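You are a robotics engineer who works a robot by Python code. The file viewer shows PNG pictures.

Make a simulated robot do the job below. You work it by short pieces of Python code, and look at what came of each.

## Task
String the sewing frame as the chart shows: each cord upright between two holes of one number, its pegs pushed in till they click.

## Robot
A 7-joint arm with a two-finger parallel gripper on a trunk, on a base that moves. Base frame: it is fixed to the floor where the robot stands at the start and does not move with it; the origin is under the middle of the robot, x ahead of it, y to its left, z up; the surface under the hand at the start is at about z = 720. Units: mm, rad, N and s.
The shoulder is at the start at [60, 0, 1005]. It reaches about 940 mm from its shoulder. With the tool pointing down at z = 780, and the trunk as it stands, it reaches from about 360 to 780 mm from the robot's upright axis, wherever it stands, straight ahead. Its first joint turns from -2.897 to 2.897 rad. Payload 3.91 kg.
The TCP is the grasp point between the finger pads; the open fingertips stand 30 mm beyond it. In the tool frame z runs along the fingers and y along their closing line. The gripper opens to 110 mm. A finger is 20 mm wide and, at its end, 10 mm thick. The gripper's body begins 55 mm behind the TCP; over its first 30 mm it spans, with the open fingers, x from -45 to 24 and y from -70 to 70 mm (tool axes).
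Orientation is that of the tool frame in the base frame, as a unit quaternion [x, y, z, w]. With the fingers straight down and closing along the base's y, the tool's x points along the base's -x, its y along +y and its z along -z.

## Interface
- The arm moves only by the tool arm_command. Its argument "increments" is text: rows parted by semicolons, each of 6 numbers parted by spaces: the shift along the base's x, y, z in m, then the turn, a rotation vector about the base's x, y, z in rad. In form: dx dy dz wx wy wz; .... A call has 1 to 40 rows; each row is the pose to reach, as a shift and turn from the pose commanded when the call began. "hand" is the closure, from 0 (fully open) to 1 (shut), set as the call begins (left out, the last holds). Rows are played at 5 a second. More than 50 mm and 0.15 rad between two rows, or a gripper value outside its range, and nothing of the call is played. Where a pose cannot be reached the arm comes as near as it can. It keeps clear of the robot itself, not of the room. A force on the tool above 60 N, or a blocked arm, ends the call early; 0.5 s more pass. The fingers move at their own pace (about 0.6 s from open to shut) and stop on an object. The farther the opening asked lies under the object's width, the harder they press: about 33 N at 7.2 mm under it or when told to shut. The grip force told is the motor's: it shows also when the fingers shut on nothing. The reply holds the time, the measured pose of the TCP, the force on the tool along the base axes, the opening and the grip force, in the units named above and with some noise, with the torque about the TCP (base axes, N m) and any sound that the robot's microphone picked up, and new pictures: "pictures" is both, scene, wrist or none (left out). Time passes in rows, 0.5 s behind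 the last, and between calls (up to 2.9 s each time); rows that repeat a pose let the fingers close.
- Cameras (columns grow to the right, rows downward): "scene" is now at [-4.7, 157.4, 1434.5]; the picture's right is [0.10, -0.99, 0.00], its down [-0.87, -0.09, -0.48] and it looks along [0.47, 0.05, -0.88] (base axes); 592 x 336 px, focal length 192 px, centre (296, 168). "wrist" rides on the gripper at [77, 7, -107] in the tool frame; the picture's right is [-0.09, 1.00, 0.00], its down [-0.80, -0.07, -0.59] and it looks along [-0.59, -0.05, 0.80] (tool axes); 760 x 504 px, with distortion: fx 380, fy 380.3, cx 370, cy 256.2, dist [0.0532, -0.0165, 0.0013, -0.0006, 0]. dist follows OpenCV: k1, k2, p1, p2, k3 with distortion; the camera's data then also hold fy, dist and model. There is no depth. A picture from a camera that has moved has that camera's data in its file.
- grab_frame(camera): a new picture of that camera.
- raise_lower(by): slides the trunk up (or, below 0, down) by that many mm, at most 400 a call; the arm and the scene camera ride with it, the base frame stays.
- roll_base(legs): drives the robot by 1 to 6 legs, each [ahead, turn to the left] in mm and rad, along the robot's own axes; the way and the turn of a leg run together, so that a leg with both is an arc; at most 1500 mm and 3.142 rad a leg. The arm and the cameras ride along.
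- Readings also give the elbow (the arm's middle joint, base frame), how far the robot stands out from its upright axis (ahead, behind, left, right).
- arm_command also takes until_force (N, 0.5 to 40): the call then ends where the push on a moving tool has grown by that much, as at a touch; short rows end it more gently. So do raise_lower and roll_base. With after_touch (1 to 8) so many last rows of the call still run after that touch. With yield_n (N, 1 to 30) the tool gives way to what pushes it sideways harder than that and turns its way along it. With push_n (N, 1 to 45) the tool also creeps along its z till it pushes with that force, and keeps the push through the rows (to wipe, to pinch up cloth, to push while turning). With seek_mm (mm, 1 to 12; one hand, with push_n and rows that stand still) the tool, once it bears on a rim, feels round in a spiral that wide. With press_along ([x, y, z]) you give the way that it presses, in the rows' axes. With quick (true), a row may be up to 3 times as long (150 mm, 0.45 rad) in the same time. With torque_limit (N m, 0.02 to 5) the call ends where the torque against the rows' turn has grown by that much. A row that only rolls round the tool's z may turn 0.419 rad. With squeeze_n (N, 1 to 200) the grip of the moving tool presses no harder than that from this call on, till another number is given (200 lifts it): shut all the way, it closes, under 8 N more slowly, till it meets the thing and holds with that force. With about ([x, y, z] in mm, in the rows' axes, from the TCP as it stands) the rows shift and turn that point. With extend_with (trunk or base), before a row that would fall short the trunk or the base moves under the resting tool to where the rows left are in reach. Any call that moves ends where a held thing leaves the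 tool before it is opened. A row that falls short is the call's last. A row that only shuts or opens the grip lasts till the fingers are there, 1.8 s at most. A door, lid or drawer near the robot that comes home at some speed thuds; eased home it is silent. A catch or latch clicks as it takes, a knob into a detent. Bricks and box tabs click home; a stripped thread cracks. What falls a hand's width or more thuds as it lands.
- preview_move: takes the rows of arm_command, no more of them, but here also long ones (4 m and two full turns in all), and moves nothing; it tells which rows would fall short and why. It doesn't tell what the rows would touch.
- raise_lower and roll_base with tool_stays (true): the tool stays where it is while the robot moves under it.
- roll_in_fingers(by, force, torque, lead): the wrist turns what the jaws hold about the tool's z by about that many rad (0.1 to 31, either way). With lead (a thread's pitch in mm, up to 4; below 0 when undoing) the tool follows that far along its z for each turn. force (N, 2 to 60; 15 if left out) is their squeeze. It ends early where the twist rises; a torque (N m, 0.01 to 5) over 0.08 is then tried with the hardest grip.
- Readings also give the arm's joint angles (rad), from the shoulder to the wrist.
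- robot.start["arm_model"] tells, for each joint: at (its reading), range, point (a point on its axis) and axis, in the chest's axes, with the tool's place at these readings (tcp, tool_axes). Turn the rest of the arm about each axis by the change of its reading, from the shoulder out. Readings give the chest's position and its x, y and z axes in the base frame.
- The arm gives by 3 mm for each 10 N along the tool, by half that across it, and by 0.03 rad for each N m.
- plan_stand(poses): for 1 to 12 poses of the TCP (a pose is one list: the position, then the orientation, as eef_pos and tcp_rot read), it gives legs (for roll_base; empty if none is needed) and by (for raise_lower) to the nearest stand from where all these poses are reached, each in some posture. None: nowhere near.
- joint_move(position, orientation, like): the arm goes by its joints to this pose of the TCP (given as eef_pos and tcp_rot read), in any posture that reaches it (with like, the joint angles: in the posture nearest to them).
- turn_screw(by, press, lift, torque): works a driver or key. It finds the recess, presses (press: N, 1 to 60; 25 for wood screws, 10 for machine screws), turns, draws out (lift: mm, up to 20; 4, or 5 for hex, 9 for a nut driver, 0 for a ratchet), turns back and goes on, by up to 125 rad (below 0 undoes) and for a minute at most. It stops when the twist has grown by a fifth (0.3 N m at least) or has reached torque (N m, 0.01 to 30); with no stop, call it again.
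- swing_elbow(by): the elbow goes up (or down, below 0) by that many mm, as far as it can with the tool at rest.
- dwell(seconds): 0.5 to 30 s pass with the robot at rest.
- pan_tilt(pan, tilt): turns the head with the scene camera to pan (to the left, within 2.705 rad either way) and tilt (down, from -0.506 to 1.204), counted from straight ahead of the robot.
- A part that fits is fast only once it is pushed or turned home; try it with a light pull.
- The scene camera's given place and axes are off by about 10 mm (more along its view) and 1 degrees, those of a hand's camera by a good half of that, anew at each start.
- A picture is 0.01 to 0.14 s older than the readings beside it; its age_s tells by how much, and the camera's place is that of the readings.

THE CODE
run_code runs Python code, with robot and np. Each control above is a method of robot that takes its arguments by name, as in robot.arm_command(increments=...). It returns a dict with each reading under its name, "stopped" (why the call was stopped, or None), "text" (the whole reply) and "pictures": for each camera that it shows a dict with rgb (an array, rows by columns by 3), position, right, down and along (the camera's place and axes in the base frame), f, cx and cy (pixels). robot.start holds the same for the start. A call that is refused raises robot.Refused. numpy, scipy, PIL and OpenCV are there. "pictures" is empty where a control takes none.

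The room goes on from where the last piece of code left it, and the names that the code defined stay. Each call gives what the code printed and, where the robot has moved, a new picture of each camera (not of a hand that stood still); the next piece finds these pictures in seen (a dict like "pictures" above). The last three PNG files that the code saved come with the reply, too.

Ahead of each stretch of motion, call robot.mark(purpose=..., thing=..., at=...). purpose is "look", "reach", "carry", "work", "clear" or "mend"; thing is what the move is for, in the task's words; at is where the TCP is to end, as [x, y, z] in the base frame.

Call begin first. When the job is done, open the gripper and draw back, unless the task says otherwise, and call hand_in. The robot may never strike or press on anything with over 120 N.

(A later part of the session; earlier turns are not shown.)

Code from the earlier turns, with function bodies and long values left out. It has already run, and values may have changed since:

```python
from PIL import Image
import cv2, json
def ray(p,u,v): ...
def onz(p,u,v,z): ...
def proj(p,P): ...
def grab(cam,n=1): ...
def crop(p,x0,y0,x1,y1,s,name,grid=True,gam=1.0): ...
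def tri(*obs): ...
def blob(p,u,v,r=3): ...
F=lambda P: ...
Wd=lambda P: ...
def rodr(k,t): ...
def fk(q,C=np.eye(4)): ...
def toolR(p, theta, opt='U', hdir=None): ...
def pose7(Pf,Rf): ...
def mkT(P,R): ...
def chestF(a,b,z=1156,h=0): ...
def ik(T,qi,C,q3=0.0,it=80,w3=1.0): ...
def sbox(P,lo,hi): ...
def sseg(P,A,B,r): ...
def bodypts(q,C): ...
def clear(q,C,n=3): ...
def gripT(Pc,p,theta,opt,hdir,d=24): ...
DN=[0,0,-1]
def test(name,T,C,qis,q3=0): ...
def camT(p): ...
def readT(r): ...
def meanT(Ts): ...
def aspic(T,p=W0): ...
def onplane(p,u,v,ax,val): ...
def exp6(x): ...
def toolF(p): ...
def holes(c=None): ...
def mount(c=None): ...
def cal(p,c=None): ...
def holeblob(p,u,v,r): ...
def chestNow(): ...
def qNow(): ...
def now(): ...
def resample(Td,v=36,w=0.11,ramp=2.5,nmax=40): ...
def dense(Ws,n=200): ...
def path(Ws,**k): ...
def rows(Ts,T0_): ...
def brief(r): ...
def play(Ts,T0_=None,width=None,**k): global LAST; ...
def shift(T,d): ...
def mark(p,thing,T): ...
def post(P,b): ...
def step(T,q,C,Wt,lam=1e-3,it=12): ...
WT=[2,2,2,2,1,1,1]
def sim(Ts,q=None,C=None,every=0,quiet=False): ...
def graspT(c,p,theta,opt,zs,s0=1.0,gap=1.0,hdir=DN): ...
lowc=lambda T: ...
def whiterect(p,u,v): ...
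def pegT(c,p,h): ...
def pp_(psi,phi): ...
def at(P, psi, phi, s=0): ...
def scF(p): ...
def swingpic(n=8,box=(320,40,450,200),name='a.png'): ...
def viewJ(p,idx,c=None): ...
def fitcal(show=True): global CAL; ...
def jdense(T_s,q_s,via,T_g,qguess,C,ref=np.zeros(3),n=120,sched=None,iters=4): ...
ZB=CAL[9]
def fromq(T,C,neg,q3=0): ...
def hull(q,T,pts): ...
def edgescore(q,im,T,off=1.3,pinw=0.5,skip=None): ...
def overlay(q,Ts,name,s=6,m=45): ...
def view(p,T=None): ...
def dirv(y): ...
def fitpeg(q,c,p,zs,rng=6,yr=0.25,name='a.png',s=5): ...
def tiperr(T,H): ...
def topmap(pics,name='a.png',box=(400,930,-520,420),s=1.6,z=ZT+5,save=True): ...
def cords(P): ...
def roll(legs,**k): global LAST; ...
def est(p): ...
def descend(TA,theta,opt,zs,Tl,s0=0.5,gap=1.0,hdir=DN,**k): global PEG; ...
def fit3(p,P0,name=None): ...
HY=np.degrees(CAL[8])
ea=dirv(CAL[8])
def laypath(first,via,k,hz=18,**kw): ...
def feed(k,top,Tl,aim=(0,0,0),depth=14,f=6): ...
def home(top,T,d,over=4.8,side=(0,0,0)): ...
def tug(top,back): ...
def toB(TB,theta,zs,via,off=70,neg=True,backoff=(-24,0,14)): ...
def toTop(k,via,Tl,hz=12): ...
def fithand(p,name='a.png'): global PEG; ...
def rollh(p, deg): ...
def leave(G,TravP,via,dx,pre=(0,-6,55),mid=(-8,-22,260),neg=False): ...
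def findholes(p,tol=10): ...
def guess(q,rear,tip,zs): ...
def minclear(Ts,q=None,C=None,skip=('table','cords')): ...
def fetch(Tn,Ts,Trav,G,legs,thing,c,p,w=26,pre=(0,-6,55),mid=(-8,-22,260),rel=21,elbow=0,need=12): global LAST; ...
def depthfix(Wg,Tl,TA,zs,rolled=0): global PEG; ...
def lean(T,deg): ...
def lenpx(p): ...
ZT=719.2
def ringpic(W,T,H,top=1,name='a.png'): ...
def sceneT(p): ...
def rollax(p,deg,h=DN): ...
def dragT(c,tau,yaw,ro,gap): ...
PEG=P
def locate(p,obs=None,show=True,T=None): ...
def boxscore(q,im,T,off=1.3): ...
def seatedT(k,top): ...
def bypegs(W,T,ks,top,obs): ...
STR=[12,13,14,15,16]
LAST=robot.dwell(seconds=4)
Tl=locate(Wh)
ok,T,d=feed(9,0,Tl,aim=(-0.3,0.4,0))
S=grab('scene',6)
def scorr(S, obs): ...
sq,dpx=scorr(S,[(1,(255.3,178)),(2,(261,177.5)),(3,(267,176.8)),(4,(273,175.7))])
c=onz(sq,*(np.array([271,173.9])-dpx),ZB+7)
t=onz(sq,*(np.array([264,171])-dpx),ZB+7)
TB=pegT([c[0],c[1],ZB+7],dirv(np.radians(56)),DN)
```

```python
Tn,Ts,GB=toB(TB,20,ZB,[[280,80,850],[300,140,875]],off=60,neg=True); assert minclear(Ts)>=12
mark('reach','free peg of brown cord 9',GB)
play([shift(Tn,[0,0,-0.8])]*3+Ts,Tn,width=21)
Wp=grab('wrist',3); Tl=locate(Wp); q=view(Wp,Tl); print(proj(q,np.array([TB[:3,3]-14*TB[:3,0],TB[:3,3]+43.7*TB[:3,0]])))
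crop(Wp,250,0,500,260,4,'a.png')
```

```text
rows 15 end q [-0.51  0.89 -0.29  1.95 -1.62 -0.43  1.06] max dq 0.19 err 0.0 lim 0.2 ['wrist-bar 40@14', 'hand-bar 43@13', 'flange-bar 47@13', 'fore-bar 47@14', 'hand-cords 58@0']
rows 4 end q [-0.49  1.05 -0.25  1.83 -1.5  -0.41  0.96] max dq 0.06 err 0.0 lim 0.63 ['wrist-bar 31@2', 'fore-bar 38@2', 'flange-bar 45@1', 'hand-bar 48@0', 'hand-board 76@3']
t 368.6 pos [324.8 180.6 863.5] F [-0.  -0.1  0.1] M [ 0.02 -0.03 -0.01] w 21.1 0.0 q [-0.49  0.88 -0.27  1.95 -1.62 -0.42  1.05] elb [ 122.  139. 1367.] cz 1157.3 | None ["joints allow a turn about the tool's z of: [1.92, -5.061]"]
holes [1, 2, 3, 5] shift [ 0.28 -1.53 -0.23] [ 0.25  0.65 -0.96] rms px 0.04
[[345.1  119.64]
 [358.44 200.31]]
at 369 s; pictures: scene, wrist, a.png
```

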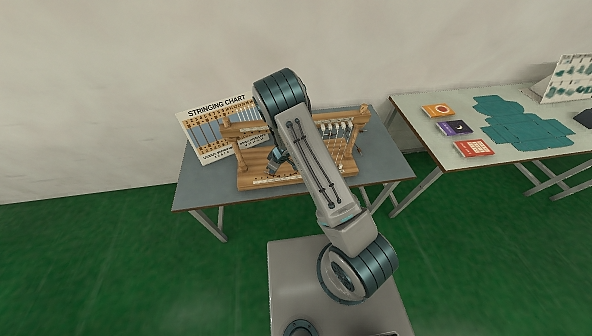

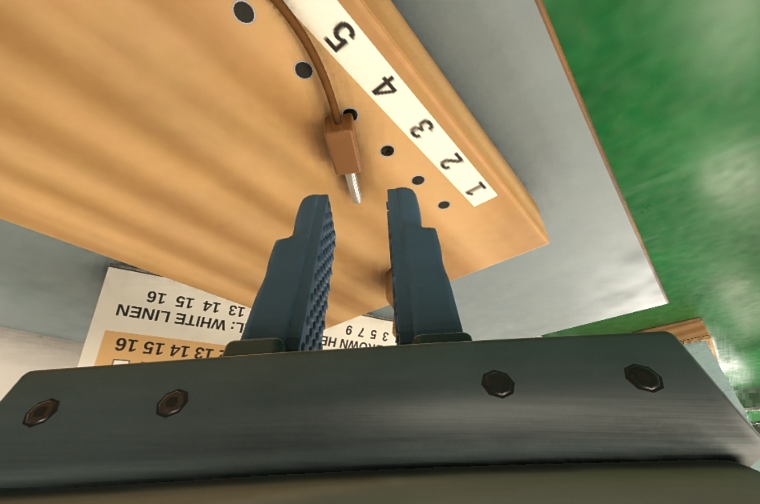

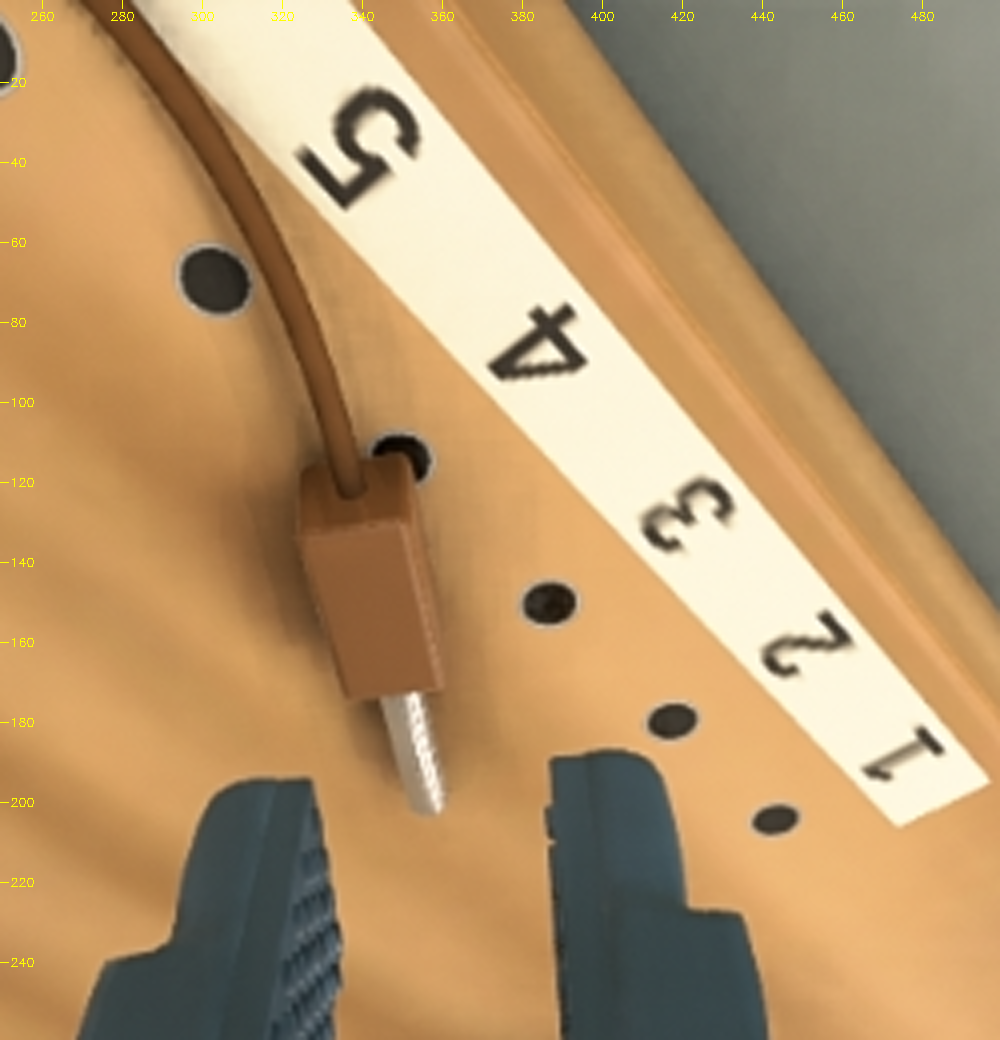

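```python
c_,p_=guess(q,(338,122),(357,202),ZB); TB=fitpeg(q,c_,p_,ZB,rng=3,yr=0.13,name='b.png')
G=graspT(TB[:3,3],TB[:3,0],20,'U',ZB,s0=-0.5); assert minclear(path([Tl,G]))>=12 and np.linalg.norm(TB[:2,3]-c_[:2])<3
Tl,Wg=descend(TB,20,'U',ZB,Tl,s0=-0.5,gap=1,width=28); depthfix(Wg,Tl,TB,ZB)
Ts=toTop(9,[[325,160,830],[305,90,930],[310,48,1015]],Tl); print(minclear(Ts))
```

```text
len 58.2
peg [346.53 194.93 776.17] yaw 57.8 score 9.86
t 369.9 pos [341.1 188.1 801.4] F [ 0.5  0.3 -0.7] M [-0.   -0.02  0.05] w 27.9 0.0 q [-0.45  1.05 -0.22  1.82 -1.55 -0.4   0.96] elb [ 157.  142. 1316.] cz 1157.3 | None ["joints allow a turn about the tool's z of: [1.92, -4.014]"]
err [0.41 2.31 0.02] low 1.02
peg [346.9  196.73 776.17] yaw 58.1 score 9.71
in hand [-0.82 -0.32 27.61] [-0.94  0.    0.35] s0 0.1
peg [346.9  196.73 776.17] yaw 58.1 score 9.71
fit3 along,side,depth [-1.46 -0.16 -1.43] 13.5
depth fix -2.05 true low -1.03
rows 16 end q [-0.08  0.34  0.02  2.11 -0.09  0.35  0.15] max dq 0.19 err 0.0 lim 0.36 ['wrist-bar 25@1', 'fore-bar 32@1', 'flange-bar 39@1', 'hand-bar 50@4', 'hand-board 77@0']
max cord span 248.0
25
at 370 s; pictures: scene, wrist, b.png, a.png
```

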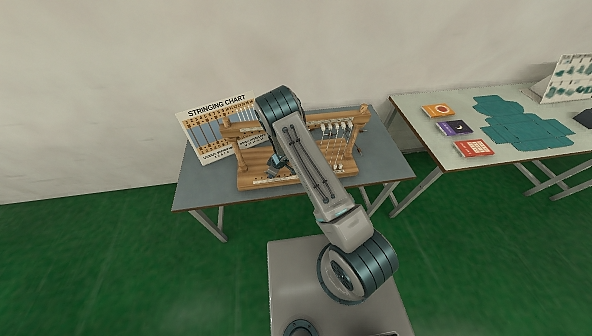

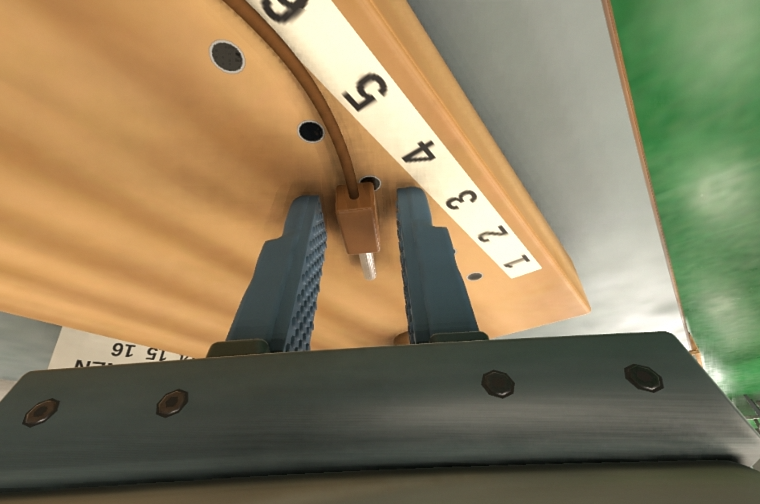

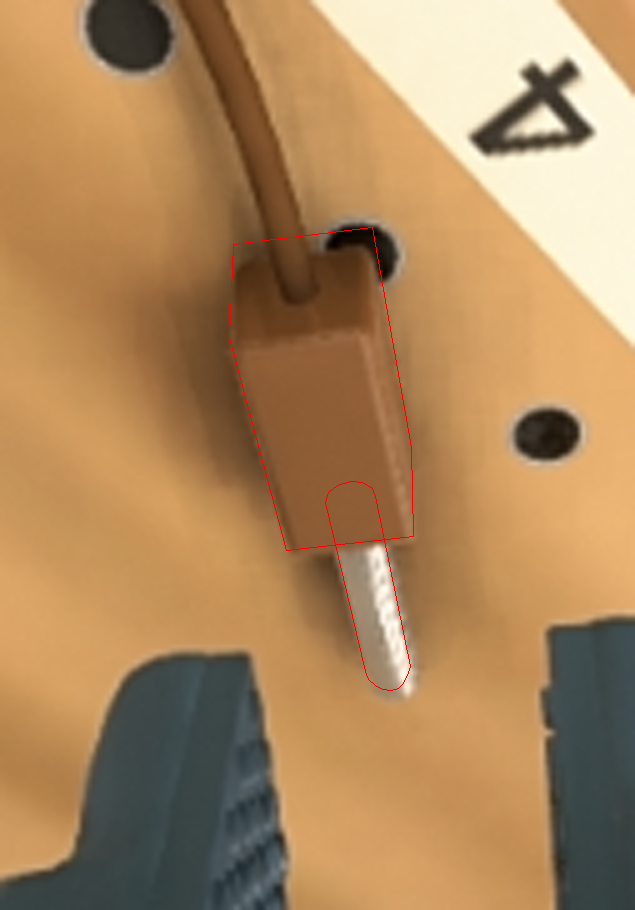

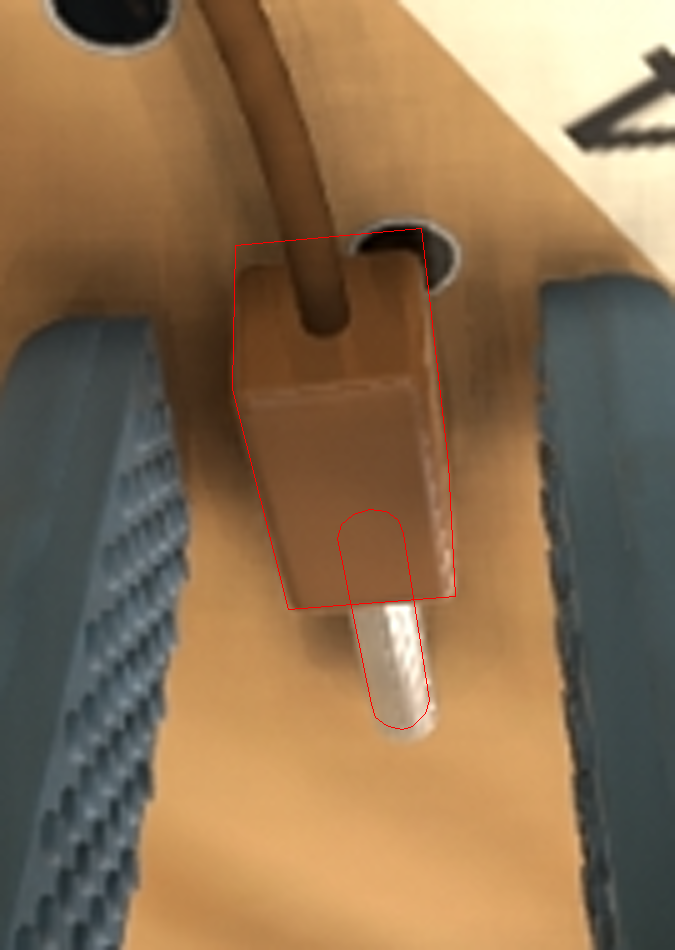

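```python
T2=locate(Wg); q=view(Wg,T2)
for uv,z in [((356.5,197.5),7),((370.8,277),7)]: print(onz(q,*uv,ZB+z).round(2))
c_,p_=guess(q,(356.5,197.5),(371.5,279),ZB); print(c_,np.degrees(np.arctan2(p_[1],p_[0])))
TB3=pegT(c_,p_,DN); overlay(q,[TB3],'a.png',6)
print((np.linalg.inv(T2)@TB3)[:3,3], PEG[:3,3], lowc(T2)-ZB)
```

```text
holes [1, 5, 6] shift [-0.38 -1.83  0.07] [ 0.3   1.08 -1.04] rms px 0.1
[340.16 185.53 776.17]
[370.27 234.34 776.17]
len 59.3
[347.47 197.46 776.17] 58.49061427489492
[-3.34  0.25 28.6 ] [ 0.84  0.25 24.82] 1.0863648721356185
at 370 s; pictures: a.png
```

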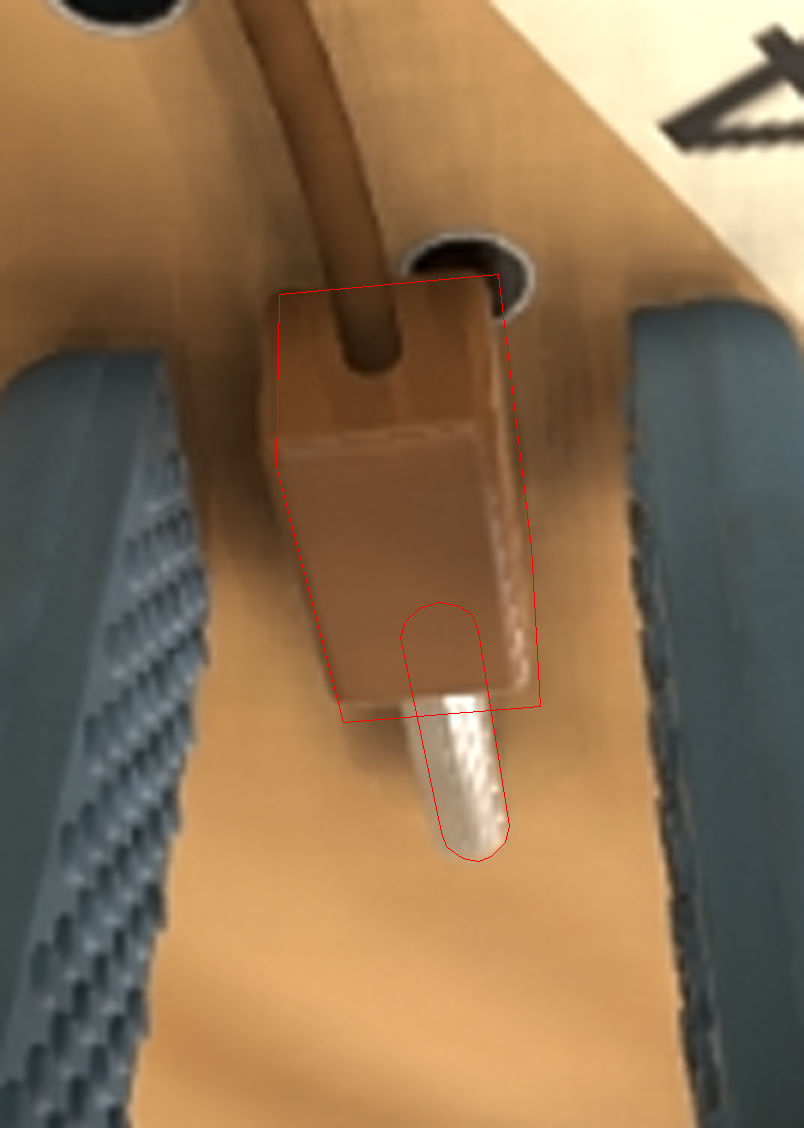

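```python
def setPEG(T,TBx):
    global PEG
    P=np.linalg.inv(T)@TBx; P[1,3]=0.25; P[:3,:3]=pegT([0,0,0],P[:3,0]*[1,0,1],P[:3,2]*[1,0,1])[:3,:3]; PEG=P; print('PEG',P[:3,3],P[:3,0])
setPEG(T2,pegT(c_-0.9*p_,p_,DN)); Tl=T2
Ts=toTop(9,[[325,160,830],[305,90,930],[310,48,1015]],Tl); assert minclear(Ts)>=12
mark('carry','brown cord peg to top hole 9',at(holes()[24],HY,0,14))
play([Tl]*4+Ts,Tl,width=0)
Wh=grab('wrist',3); Tl=locate(Wh); H=holes()[24]; fithand(Wh); fit3(Wh,PEG); print(tiperr(Tl,H)); ringpic(Wh,Tl,H,name='b.png')
```

```text
PEG [-2.5   0.25 28.29] [-0.94  0.    0.34]
rows 16 end q [-0.09  0.32  0.01  2.12 -0.08  0.35  0.14] max dq 0.19 err 0.0 lim 0.35 ['wrist-bar 25@1', 'fore-bar 32@1', 'flange-bar 39@1', 'hand-bar 51@4', 'hand-board 77@0']
max cord span 248.0
t 374.4 pos [ 317.6   40.3 1069.3] F [1.  0.2 0.2] M [ 0.02 -0.    0.02] w 12.6 33.0 q [ 0.1   0.33  0.23  2.12 -0.29  0.37  0.34] elb [  -4.  -10. 1504.] cz 1157.2 | None ["joints allow a turn about the tool's z of: [4.014, -4.189]"]
holes [3, 4, 5, 6, 7, 11] shift [ 0.23 -0.5   0.23] [ 0.63 -0.11 -0.25] rms px 0.02
in hand along, side [ 0.3 -0.3] 12.34
fit3 along,side,depth [-0.44 -0.11 -0.31] 12.4
[-13.15   1.64  -0.16]
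origin 339 254 hole px [[369.22 289.97]]
at 375 s; pictures: scene, wrist, a.png, b.png
```

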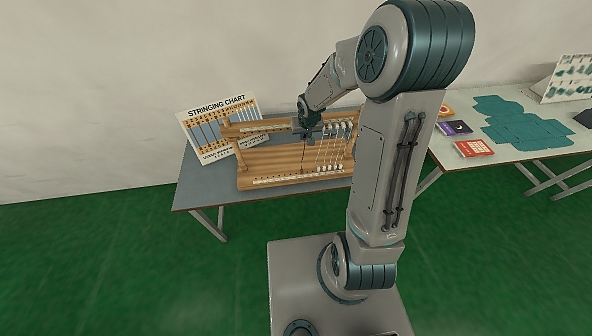

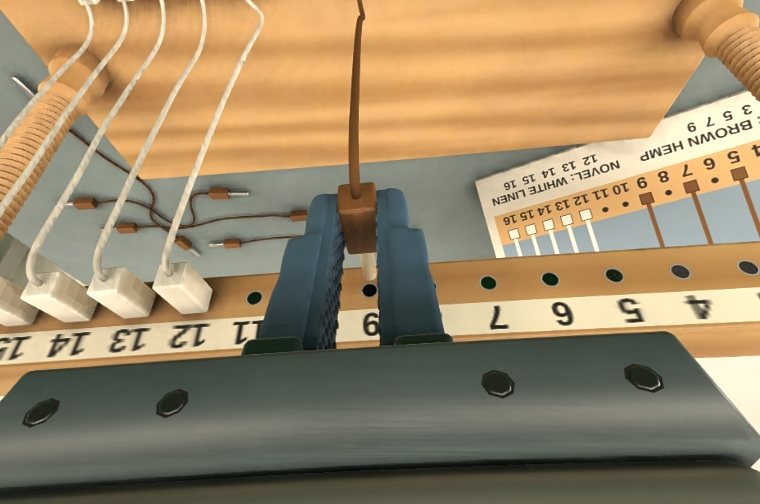

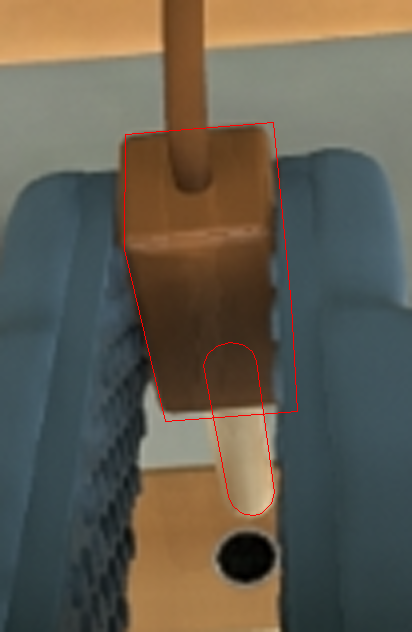

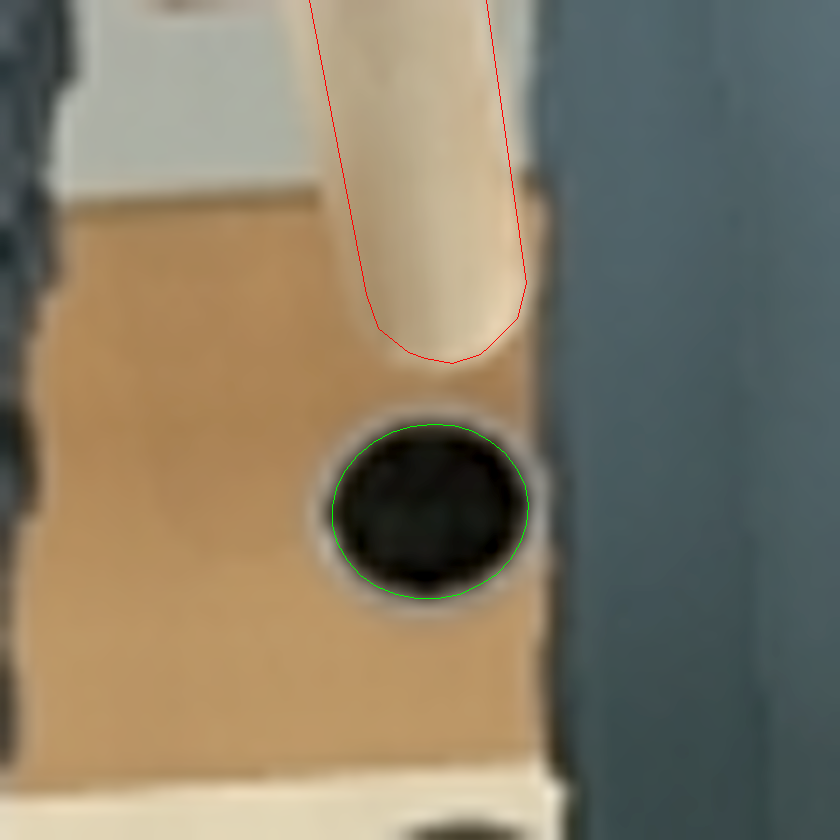

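```python
V9=view(Wh,Tl)
mark('work','brown cord peg into top hole 9',at(holes()[24]+ea*29.7,HY,0,43.7))
ok,T,d=feed(9,1,Tl,aim=(0,0.6,0.5))
if ok:
    home(1,T,d,over=4.5)
    if 'snap' in LAST['text']: tug(1,7.5)
```

```text
t 376.9 pos [ 344.9   39.9 1070. ] F [-1.1  0.3 -1.4] M [0.02 0.07 0.04] w 12.6 32.5 q [ 0.1   0.38  0.24  2.02 -0.28  0.41  0.32] elb [  12.  -11. 1494.] cz 1157.2 | None ["joints allow a turn about the tool's z of: [3.84, -4.014]"]
holes [4, 5, 6, 7, 11] shift [ 0.19 -0.31  0.33] [ 0.29 -0.09 -1.3 ] rms px 0.04
tip [14.11  0.65  0.28]
t 378.9 pos [ 361.1   38.4 1070.4] F [-9.1  1.3  0.1] M [-0.01  0.13  0.06] w 12.6 33.4 q [ 0.1   0.42  0.23  1.96 -0.28  0.44  0.31] elb [  28.  -13. 1492.] cz 1155.6 | None ["joints allow a turn about the tool's z of: [3.84, -4.014]", 'heard: snap']
t 380.0 pos [ 360.9   38.4 1069.9] F [ 5.3  1.6 -1.5] M [ 0.07 -0.07  0.06] w 12.6 32.5 q [ 0.1   0.41  0.23  1.98 -0.28  0.42  0.31] elb [  25.  -11. 1490.] cz 1156.1 | None ["joints allow a turn about the tool's z of: [3.84, -4.014]"]
at 380 s; pictures: scene, wrist
```

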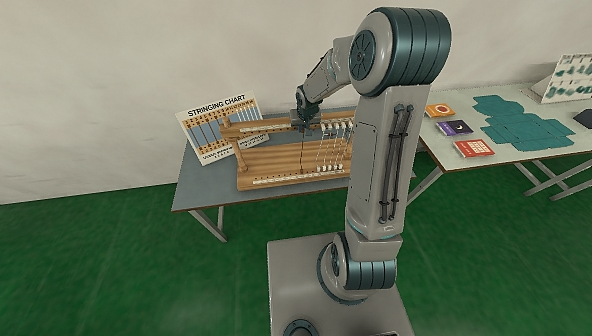

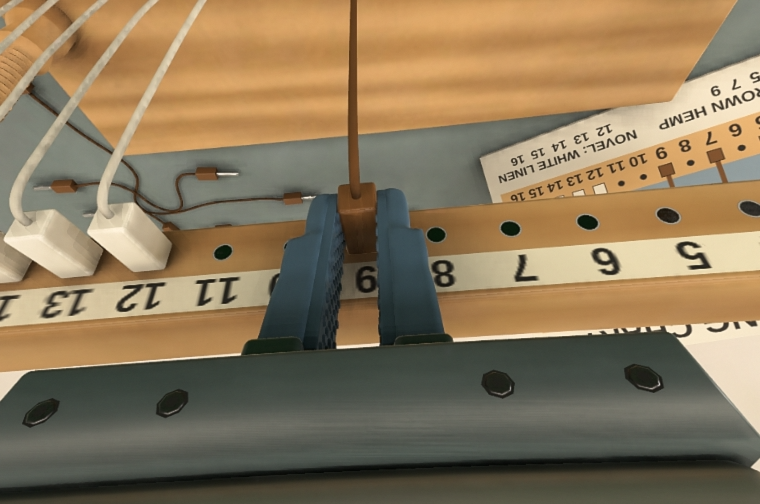

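```python
STR.append(9)
W=grab('wrist',6); T_=locate(W); V9b=view(W,T_)
topmap([V9,V9b],'a.png',box=(440,830,-470,110),s=2.2)
crop(W,90,150,250,240,7,'b.png'); crop(V9,90,150,250,270,7,'c.png')
```

```text
holes [5, 6, 7, 8, 11] shift [-0.42  0.35 -0.09] [-0.28  0.07 -0.28] rms px 0.02
at 380 s; pictures: a.png, b.png, c.png
```

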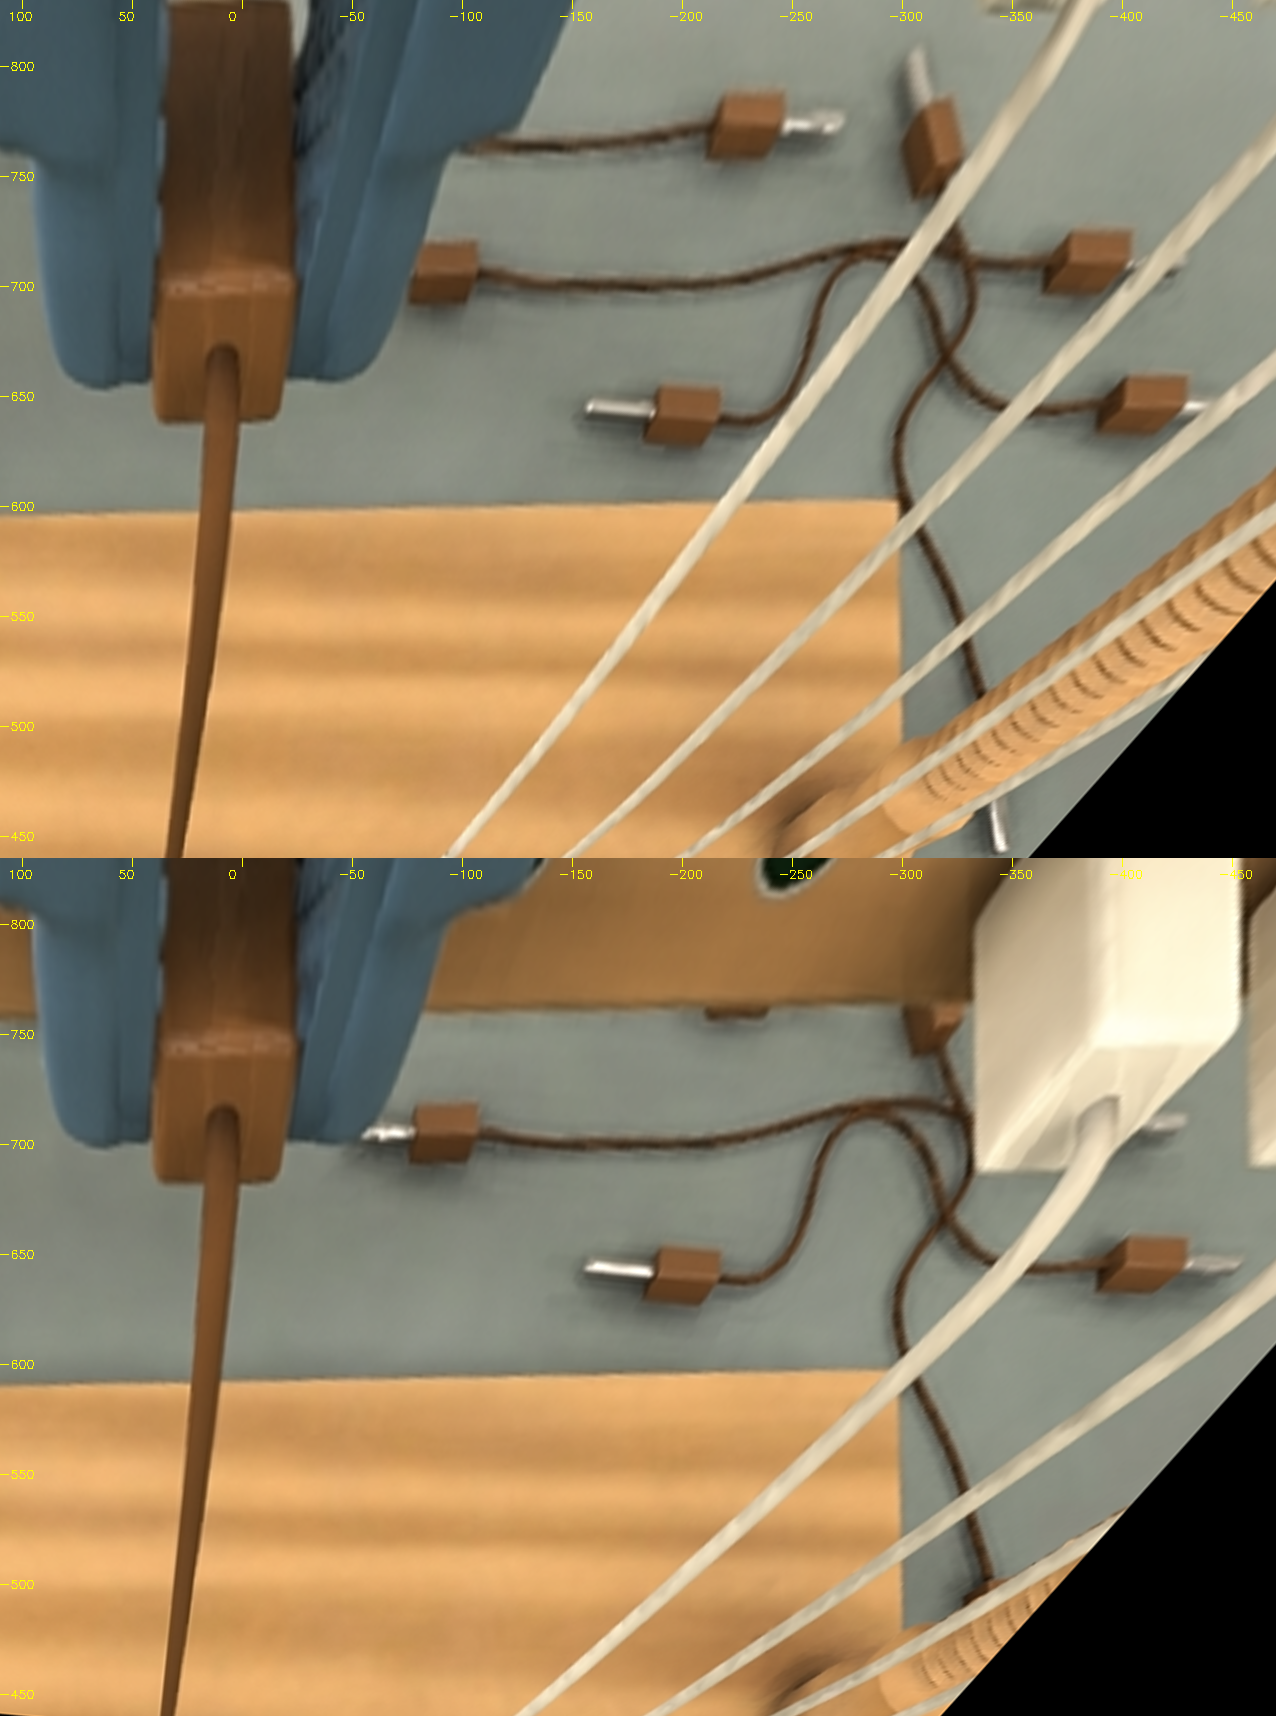

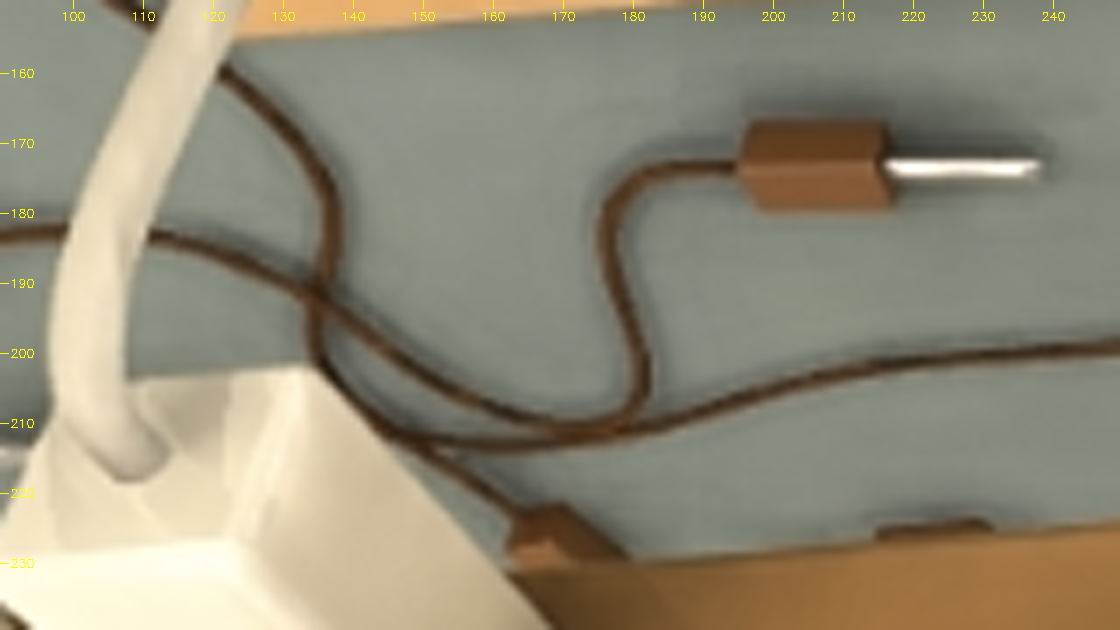

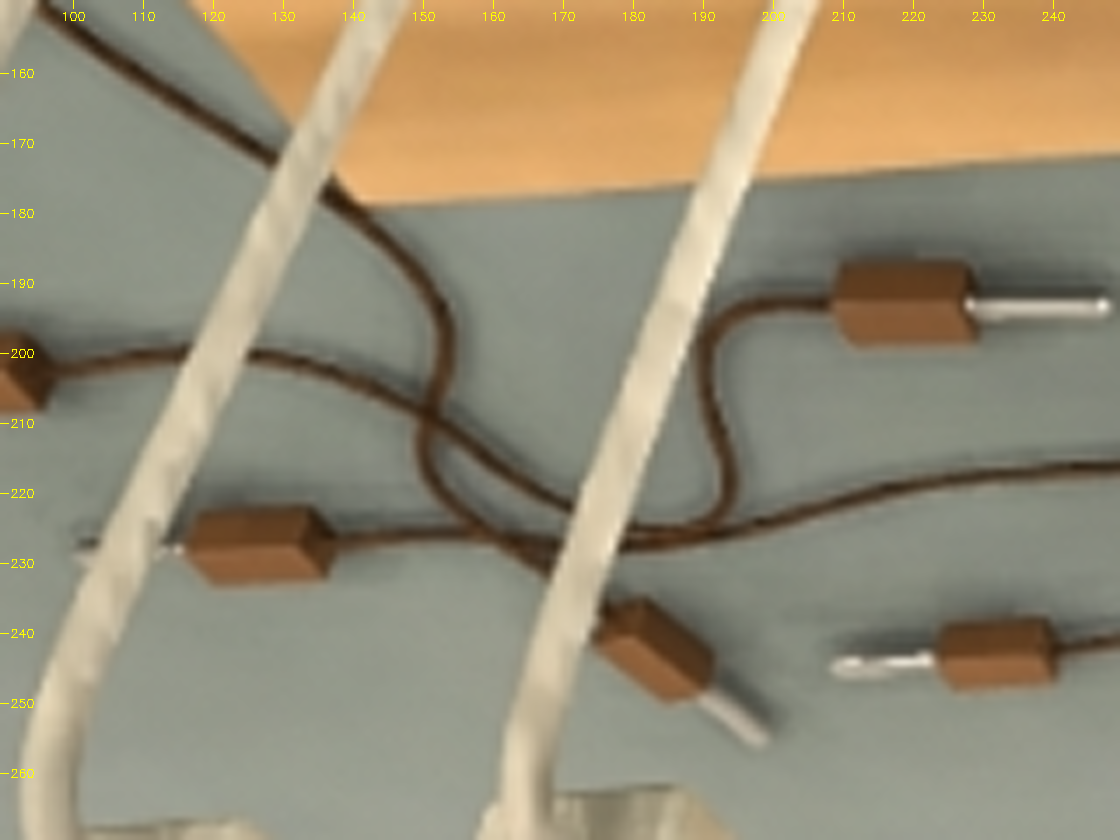

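```python
W=grab('wrist',20)
def enh(p,x0,y0,x1,y1,s):
    a=p['rgb'][y0:y1,x0:x1].astype(float); a=np.clip((a-20)/90,0,1)*255
    return cv2.resize(a.astype(np.uint8),None,fx=s,fy=s,interpolation=cv2.INTER_LANCZOS4)
Image.fromarray(np.hstack([enh(W,120,177,150,207,20),enh(V9,136,194,166,224,20)])).save('a.png')
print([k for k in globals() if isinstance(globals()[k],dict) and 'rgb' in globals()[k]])
```

```text
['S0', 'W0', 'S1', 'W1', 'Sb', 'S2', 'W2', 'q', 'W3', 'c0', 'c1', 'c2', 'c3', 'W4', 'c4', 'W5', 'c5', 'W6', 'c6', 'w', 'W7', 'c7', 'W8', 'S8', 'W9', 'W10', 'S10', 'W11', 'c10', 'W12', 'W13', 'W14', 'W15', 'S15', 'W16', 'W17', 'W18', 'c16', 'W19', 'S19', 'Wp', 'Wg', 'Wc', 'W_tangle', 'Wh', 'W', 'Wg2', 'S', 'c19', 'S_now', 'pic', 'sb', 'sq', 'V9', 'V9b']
at 380 s; pictures: a.png
```

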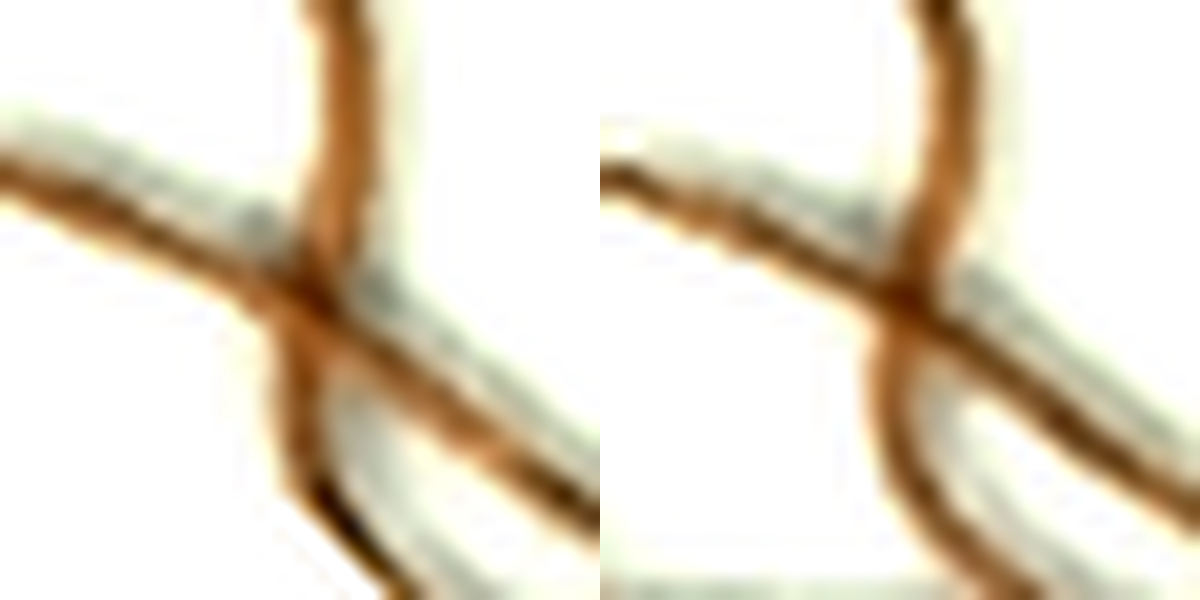

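```python
cB=np.array([642.,-199.,ZT+7]); pB=np.array([0.,1,0])
G=graspT(cB,pB,28,'D',ZT)
print(chestNow()[:3,3])
for dx in (250,):
    Tn,Ts,Trav=leave(G,[642-8-dx,-215,1200],[[335,-30,1150]],dx); print(minclear(Ts))
    q1=sim(Ts,quiet=True); C1=shift(chestNow(),[dx,0,0])
    # carry plan
    PEGsave=PEG; PEG=np.linalg.inv(G)@pegT(cB,pB,DN)
    qg=sim(path([shift(Trav,[dx,0,0]),shift(G,(-8,-22,260)),shift(G,(0,-6,55)),G]),q1,C1,quiet=True)
    up=[G,shift(G,[0,-4,25]),at([645,-290,900],100,5,-14),at([643,-365,1040],120,20,-14),at([630,-330,1200],145,40,-14),at([605,-120,1400],170,62,-14),at([590,100,1435],180,68,-14),at([585,300,1435],180,68,-14)]
    Tu=resample(dense(up,400),v=36,w=0.12,ramp=5); qe=sim(Tu,qg,C1,every=4)
    PEG=PEGsave
```

```text
[-220.4    -0.12 1156.1 ]
rows 17 end q [ 0.51  0.71 -0.01  1.07  0.43  1.61  1.01] max dq 0.12 err 0.0 lim 0.4 ['hand-bar 64@0', 'hand-cords 70@0', 'flange-bar 78@0', 'flange-cords 82@0', 'cam-cords 112@0']
rows 16 end q [0.51 1.41 0.02 1.04 0.49 1.   0.73] max dq 0.07 err 0.0 lim 0.4 ['upper-postR 9@15', 'fore-postR 22@15', 'fore-bar 32@15', 'hand-board 32@15', 'upper-bar 35@15']
64
0 [ 642. -212.  752.] [0.51 1.41 0.02 1.04 0.49 1.   0.73]
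4 [ 642. -232.  823.] [0.52 1.27 0.   1.11 0.46 1.08 0.73]
8 [ 644. -300.  949.] [ 0.55  1.13 -0.04  0.96  0.3   1.33  0.65]
12 [ 637. -356. 1078.] [ 0.55  0.94 -0.07  0.94  0.11  1.37  0.38]
16 [ 618. -325. 1207.] [ 0.51  0.56 -0.05  1.26  0.01  1.14  0.08]
20 [ 600. -246. 1325.] [ 0.48  0.25  0.02  1.43  0.05  1.05 -0.1 ]
24 [ 584. -129. 1407.] [ 0.37  0.03  0.11  1.53  0.05  1.01 -0.09]
28 [ 571.   10. 1437.] [ 0.23 -0.08  0.26  1.59 -0.03  0.96  0.07]
32 [ 564.  154. 1444.] [ 0.07 -0.02  0.49  1.52 -0.3   1.01  0.49]
36 [ 561.  279. 1444.] [-0.16  0.19  0.67  1.31 -0.63  1.2   0.86]
rows 40 end q [-0.21  0.24  0.68  1.26 -0.69  1.24  0.91] max dq 0.12 err 0.0 lim 0.6 ['upper-postR 10@0', 'fore-postR 23@0', 'fore-bar 32@0', 'hand-board 32@0', 'upper-bar 36@0']
at 380 s; pictures: none, as the robot has not moved
```

```python
for dx in (250,280,310,335):
    print('dx',dx)
    Tn,Ts,Trav=leave(G,[642-8-dx+max(0,dx-250)*0.8,-215,1200],[[335,-30,1150]],dx)
print(WT)
```

```text
dx 250
rows 17 end q [ 0.51  0.71 -0.01  1.07  0.43  1.61  1.01] max dq 0.12 err 0.0 lim 0.4 ['hand-bar 64@0', 'hand-cords 70@0', 'flange-bar 78@0', 'flange-cords 82@0', 'cam-cords 112@0']
rows 16 end q [0.51 1.41 0.02 1.04 0.49 1.   0.73] max dq 0.07 err 0.0 lim 0.4 ['upper-postR 9@15', 'fore-postR 22@15', 'fore-bar 32@15', 'hand-board 32@15', 'upper-bar 35@15']
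dx 280
rows 17 end q [ 0.51  0.69 -0.01  1.11  0.42  1.6   1.  ] max dq 0.12 err 0.0 lim 0.41 ['hand-bar 64@0', 'hand-cords 70@0', 'flange-bar 78@0', 'flange-cords 82@0', 'cam-cords 112@0']
rows 16 end q [0.54 1.35 0.02 1.19 0.51 0.92 0.66] max dq 0.07 err 0.0 lim 0.41 ['hand-board 32@15', 'upper-postR 32@15', 'fore-postR 45@15', 'upper-bar 51@15', 'fore-bar 53@15']
dx 310
rows 17 end q [ 0.51  0.68 -0.01  1.14  0.42  1.59  0.99] max dq 0.11 err 0.0 lim 0.42 ['hand-bar 64@0', 'hand-cords 70@0', 'flange-bar 78@0', 'flange-cords 82@0', 'cam-cords 112@0']
rows 16 end q [0.56 1.31 0.02 1.32 0.53 0.86 0.59] max dq 0.08 err 0.0 lim 0.42 ['hand-board 32@15', 'upper-postR 44@15', 'hand-table 60@15', 'upper-bar 61@15', 'fore-postR 67@15']
dx 335
rows 17 end q [ 0.52  0.66 -0.01  1.16  0.42  1.58  0.98] max dq 0.1 err 0.0 lim 0.42 ['hand-bar 64@0', 'hand-cords 70@0', 'flange-bar 78@0', 'flange-cords 82@0', 'cam-cords 112@0']
rows 16 end q [0.59 1.27 0.02 1.42 0.55 0.81 0.53] max dq 0.1 err 0.0 lim 0.43 ['hand-board 32@15', 'upper-postR 53@15', 'plate-cords 54@0', 'hand-table 60@15', 'upper-bar 64@15']
[2, 2, 2, 2, 1, 1, 1]
at 380 s; pictures: none, as the robot has not moved
```

```python
dx=290
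Tn,Ts,Trav=leave(G,[348,-218,1200],[[328,-30,1150]],dx); assert minclear(Ts)>=12
Wp,Tl,TA=fetch(Tn,Ts,Trav,G,[[dx,0]],'brown cord for hole 7',cB,pB,w=26)
print(clear(qNow(),chestNow(),4))
```

```text
rows 17 end q [ 0.53  0.62 -0.02  1.24  0.42  1.56  0.95] max dq 0.09 err 0.0 lim 0.45 ['hand-bar 64@0', 'hand-cords 70@0', 'flange-bar 78@0', 'flange-cords 82@0', 'cam-cords 112@0']
rows 16 end q [0.54 1.34 0.01 1.24 0.52 0.9  0.63] max dq 0.07 err 0.0 lim 0.45 ['hand-board 32@15', 'upper-postR 36@15', 'fore-postR 52@15', 'upper-bar 55@15', 'fore-bar 60@15']
t 384.3 pos [ 344.5 -216.8 1200.2] F [-0.3  0.7  1. ] M [-0.02  0.04 -0.01] w 20.6 0.1 q [0.57 0.62 0.03 1.24 0.4  1.56 0.96] elb [  48. -135. 1446.] cz 1157.0 | None ["joints allow a turn about the tool's z of: [2.269, -4.887]"]
t 386.4 pos [ 641.9 -221.3 1202.6] F [-0.4  0.2 -0.8] M [-0.04 -0.04 -0.04] w 20.6 0.0 q [0.57 0.62 0.03 1.24 0.4  1.56 0.96] elb [ 346. -136. 1446.] cz 1156.9 | None []
base [  74.98   -1.83 1156.9 ] -0.009
rows 12 end q [0.57 1.21 0.05 1.34 0.46 0.92 0.67] max dq 0.08 err 0.0 lim 0.46 ['hand-board 72@11', 'upper-postR 73@11', 'fore-postR 74@11', 'fore-bar 80@11', 'upper-bar 90@11']
rows 4 end q [0.57 1.33 0.06 1.27 0.47 0.87 0.65] max dq 0.05 err 0.0 lim 0.73 ['hand-board 32@3', 'upper-postR 35@3', 'fore-postR 54@3', 'upper-bar 58@3', 'hand-table 60@3']
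t 389.3 pos [ 643.5 -216.8  806.2] F [0.5 0.1 0.5] M [0.02 0.01 0.04] w 25.9 0.0 q [0.57 1.21 0.05 1.34 0.46 0.92 0.67] elb [ 448. -202. 1256.] cz 1157.3 | None ["joints allow a turn about the tool's z of: [2.618, -4.538]"]
peg [ 637.22 -198.8   726.2 ] yaw 84.3 score 12.43
[(73, 'hand', 'board'), (73, 'upper', 'postR'), (76, 'fore', 'postR'), (82, 'fore', 'bar')]
at 389 s; pictures: scene, wrist, a.png
```

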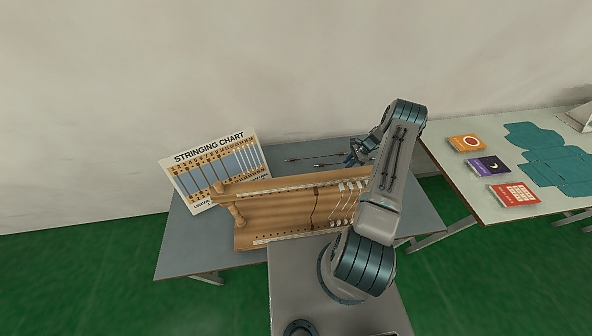

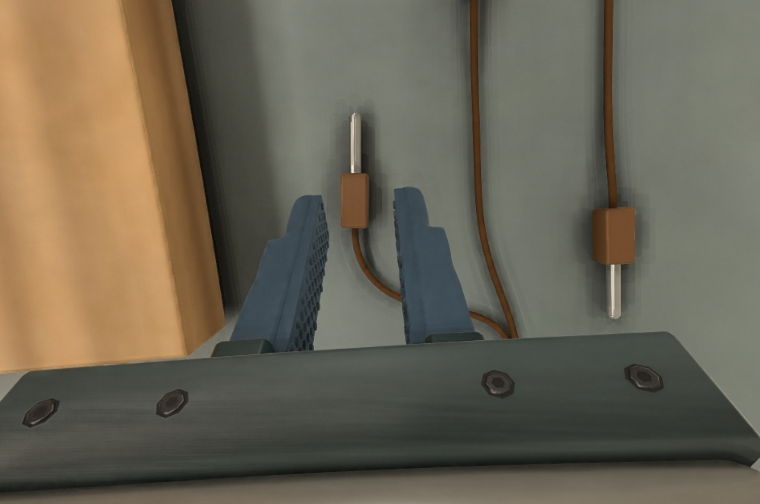

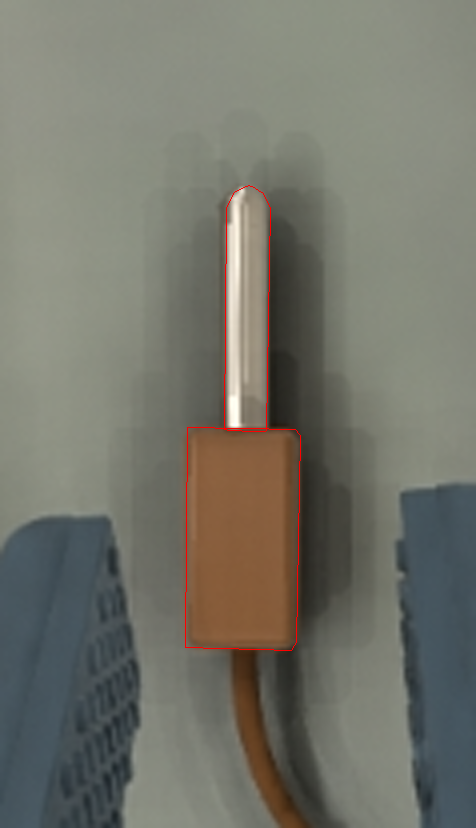

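```python
G=graspT(TA[:3,3],TA[:3,0],28,'D',ZT,s0=0.5); assert minclear(path([Tl,G]))>=12
Tl,Wg=descend(TA,28,'D',ZT,Tl,gap=1.0,width=28); depthfix(Wg,Tl,TA,ZT)
up=[Tl,shift(Tl,[0,-4,25]),at([645,-290,900],95,5,-14),at([643,-365,1040],115,20,-14),at([635,-345,1200],145,40,-14),at([628,-140,1400],170,62,-14),at([625,100,1435],180,68,-14),at([622,310,1435],180,68,-14)]
TsU=resample(dense(up,400),v=37,w=0.12,ramp=5); qe=sim(TsU,every=5); print(minclear(TsU))
```

```text
t 390.5 pos [ 637.  -213.7  753.4] F [-0.5 -1.  -0.5] M [-0.01 -0.    0.  ] w 28.1 0.1 q [0.59 1.3  0.06 1.34 0.52 0.81 0.68] elb [ 449. -210. 1220.] cz 1157.3 | None ["joints allow a turn about the tool's z of: [2.618, -4.538]"]
err [ 0.87 -0.81  1.58] low 2.58
peg [ 638.59 -198.93  726.2 ] yaw 84.7 score 11.82
in hand [ 0.06  0.41 30.35] [ 0.88 -0.01  0.47] s0 -0.2
peg [ 638.59 -198.93  726.2 ] yaw 84.7 score 11.82
fit3 along,side,depth [ 0.05 -0.07  1.7 ] 17.1
depth fix 0.14 true low 2.72
0 [ 637. -213.  754.] [0.59 1.3  0.06 1.33 0.52 0.81 0.68]
5 [ 641. -254.  866.] [0.6  1.1  0.02 1.35 0.43 0.99 0.71]
10 [ 641. -347. 1026.] [ 0.61  0.91 -0.04  1.16  0.16  1.26  0.54]
15 [ 626. -345. 1176.] [ 0.59  0.56 -0.01  1.35 -0.01  1.12  0.15]
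20 [ 612. -264. 1331.] [ 0.58  0.19  0.07  1.51  0.08  1.03 -0.18]
25 [ 604. -106. 1421.] [ 0.45 -0.07  0.21  1.6   0.09  0.99 -0.14]
30 [ 601.   77. 1445.] [ 0.28 -0.12  0.46  1.61 -0.08  0.96  0.21]
35 [ 598.  259. 1445.] [ 0.    0.14  0.79  1.37 -0.6   1.18  0.84]
rows 40 end q [-0.14  0.26  0.84  1.25 -0.76  1.29  0.97] max dq 0.13 err 0.0 lim 0.72 ['hand-board 21@0', 'upper-postR 42@0', 'fore-postR 53@0', 'fore-bar 57@0', 'hand-table 62@0']
21
at 391 s; pictures: scene, wrist, a.png
```

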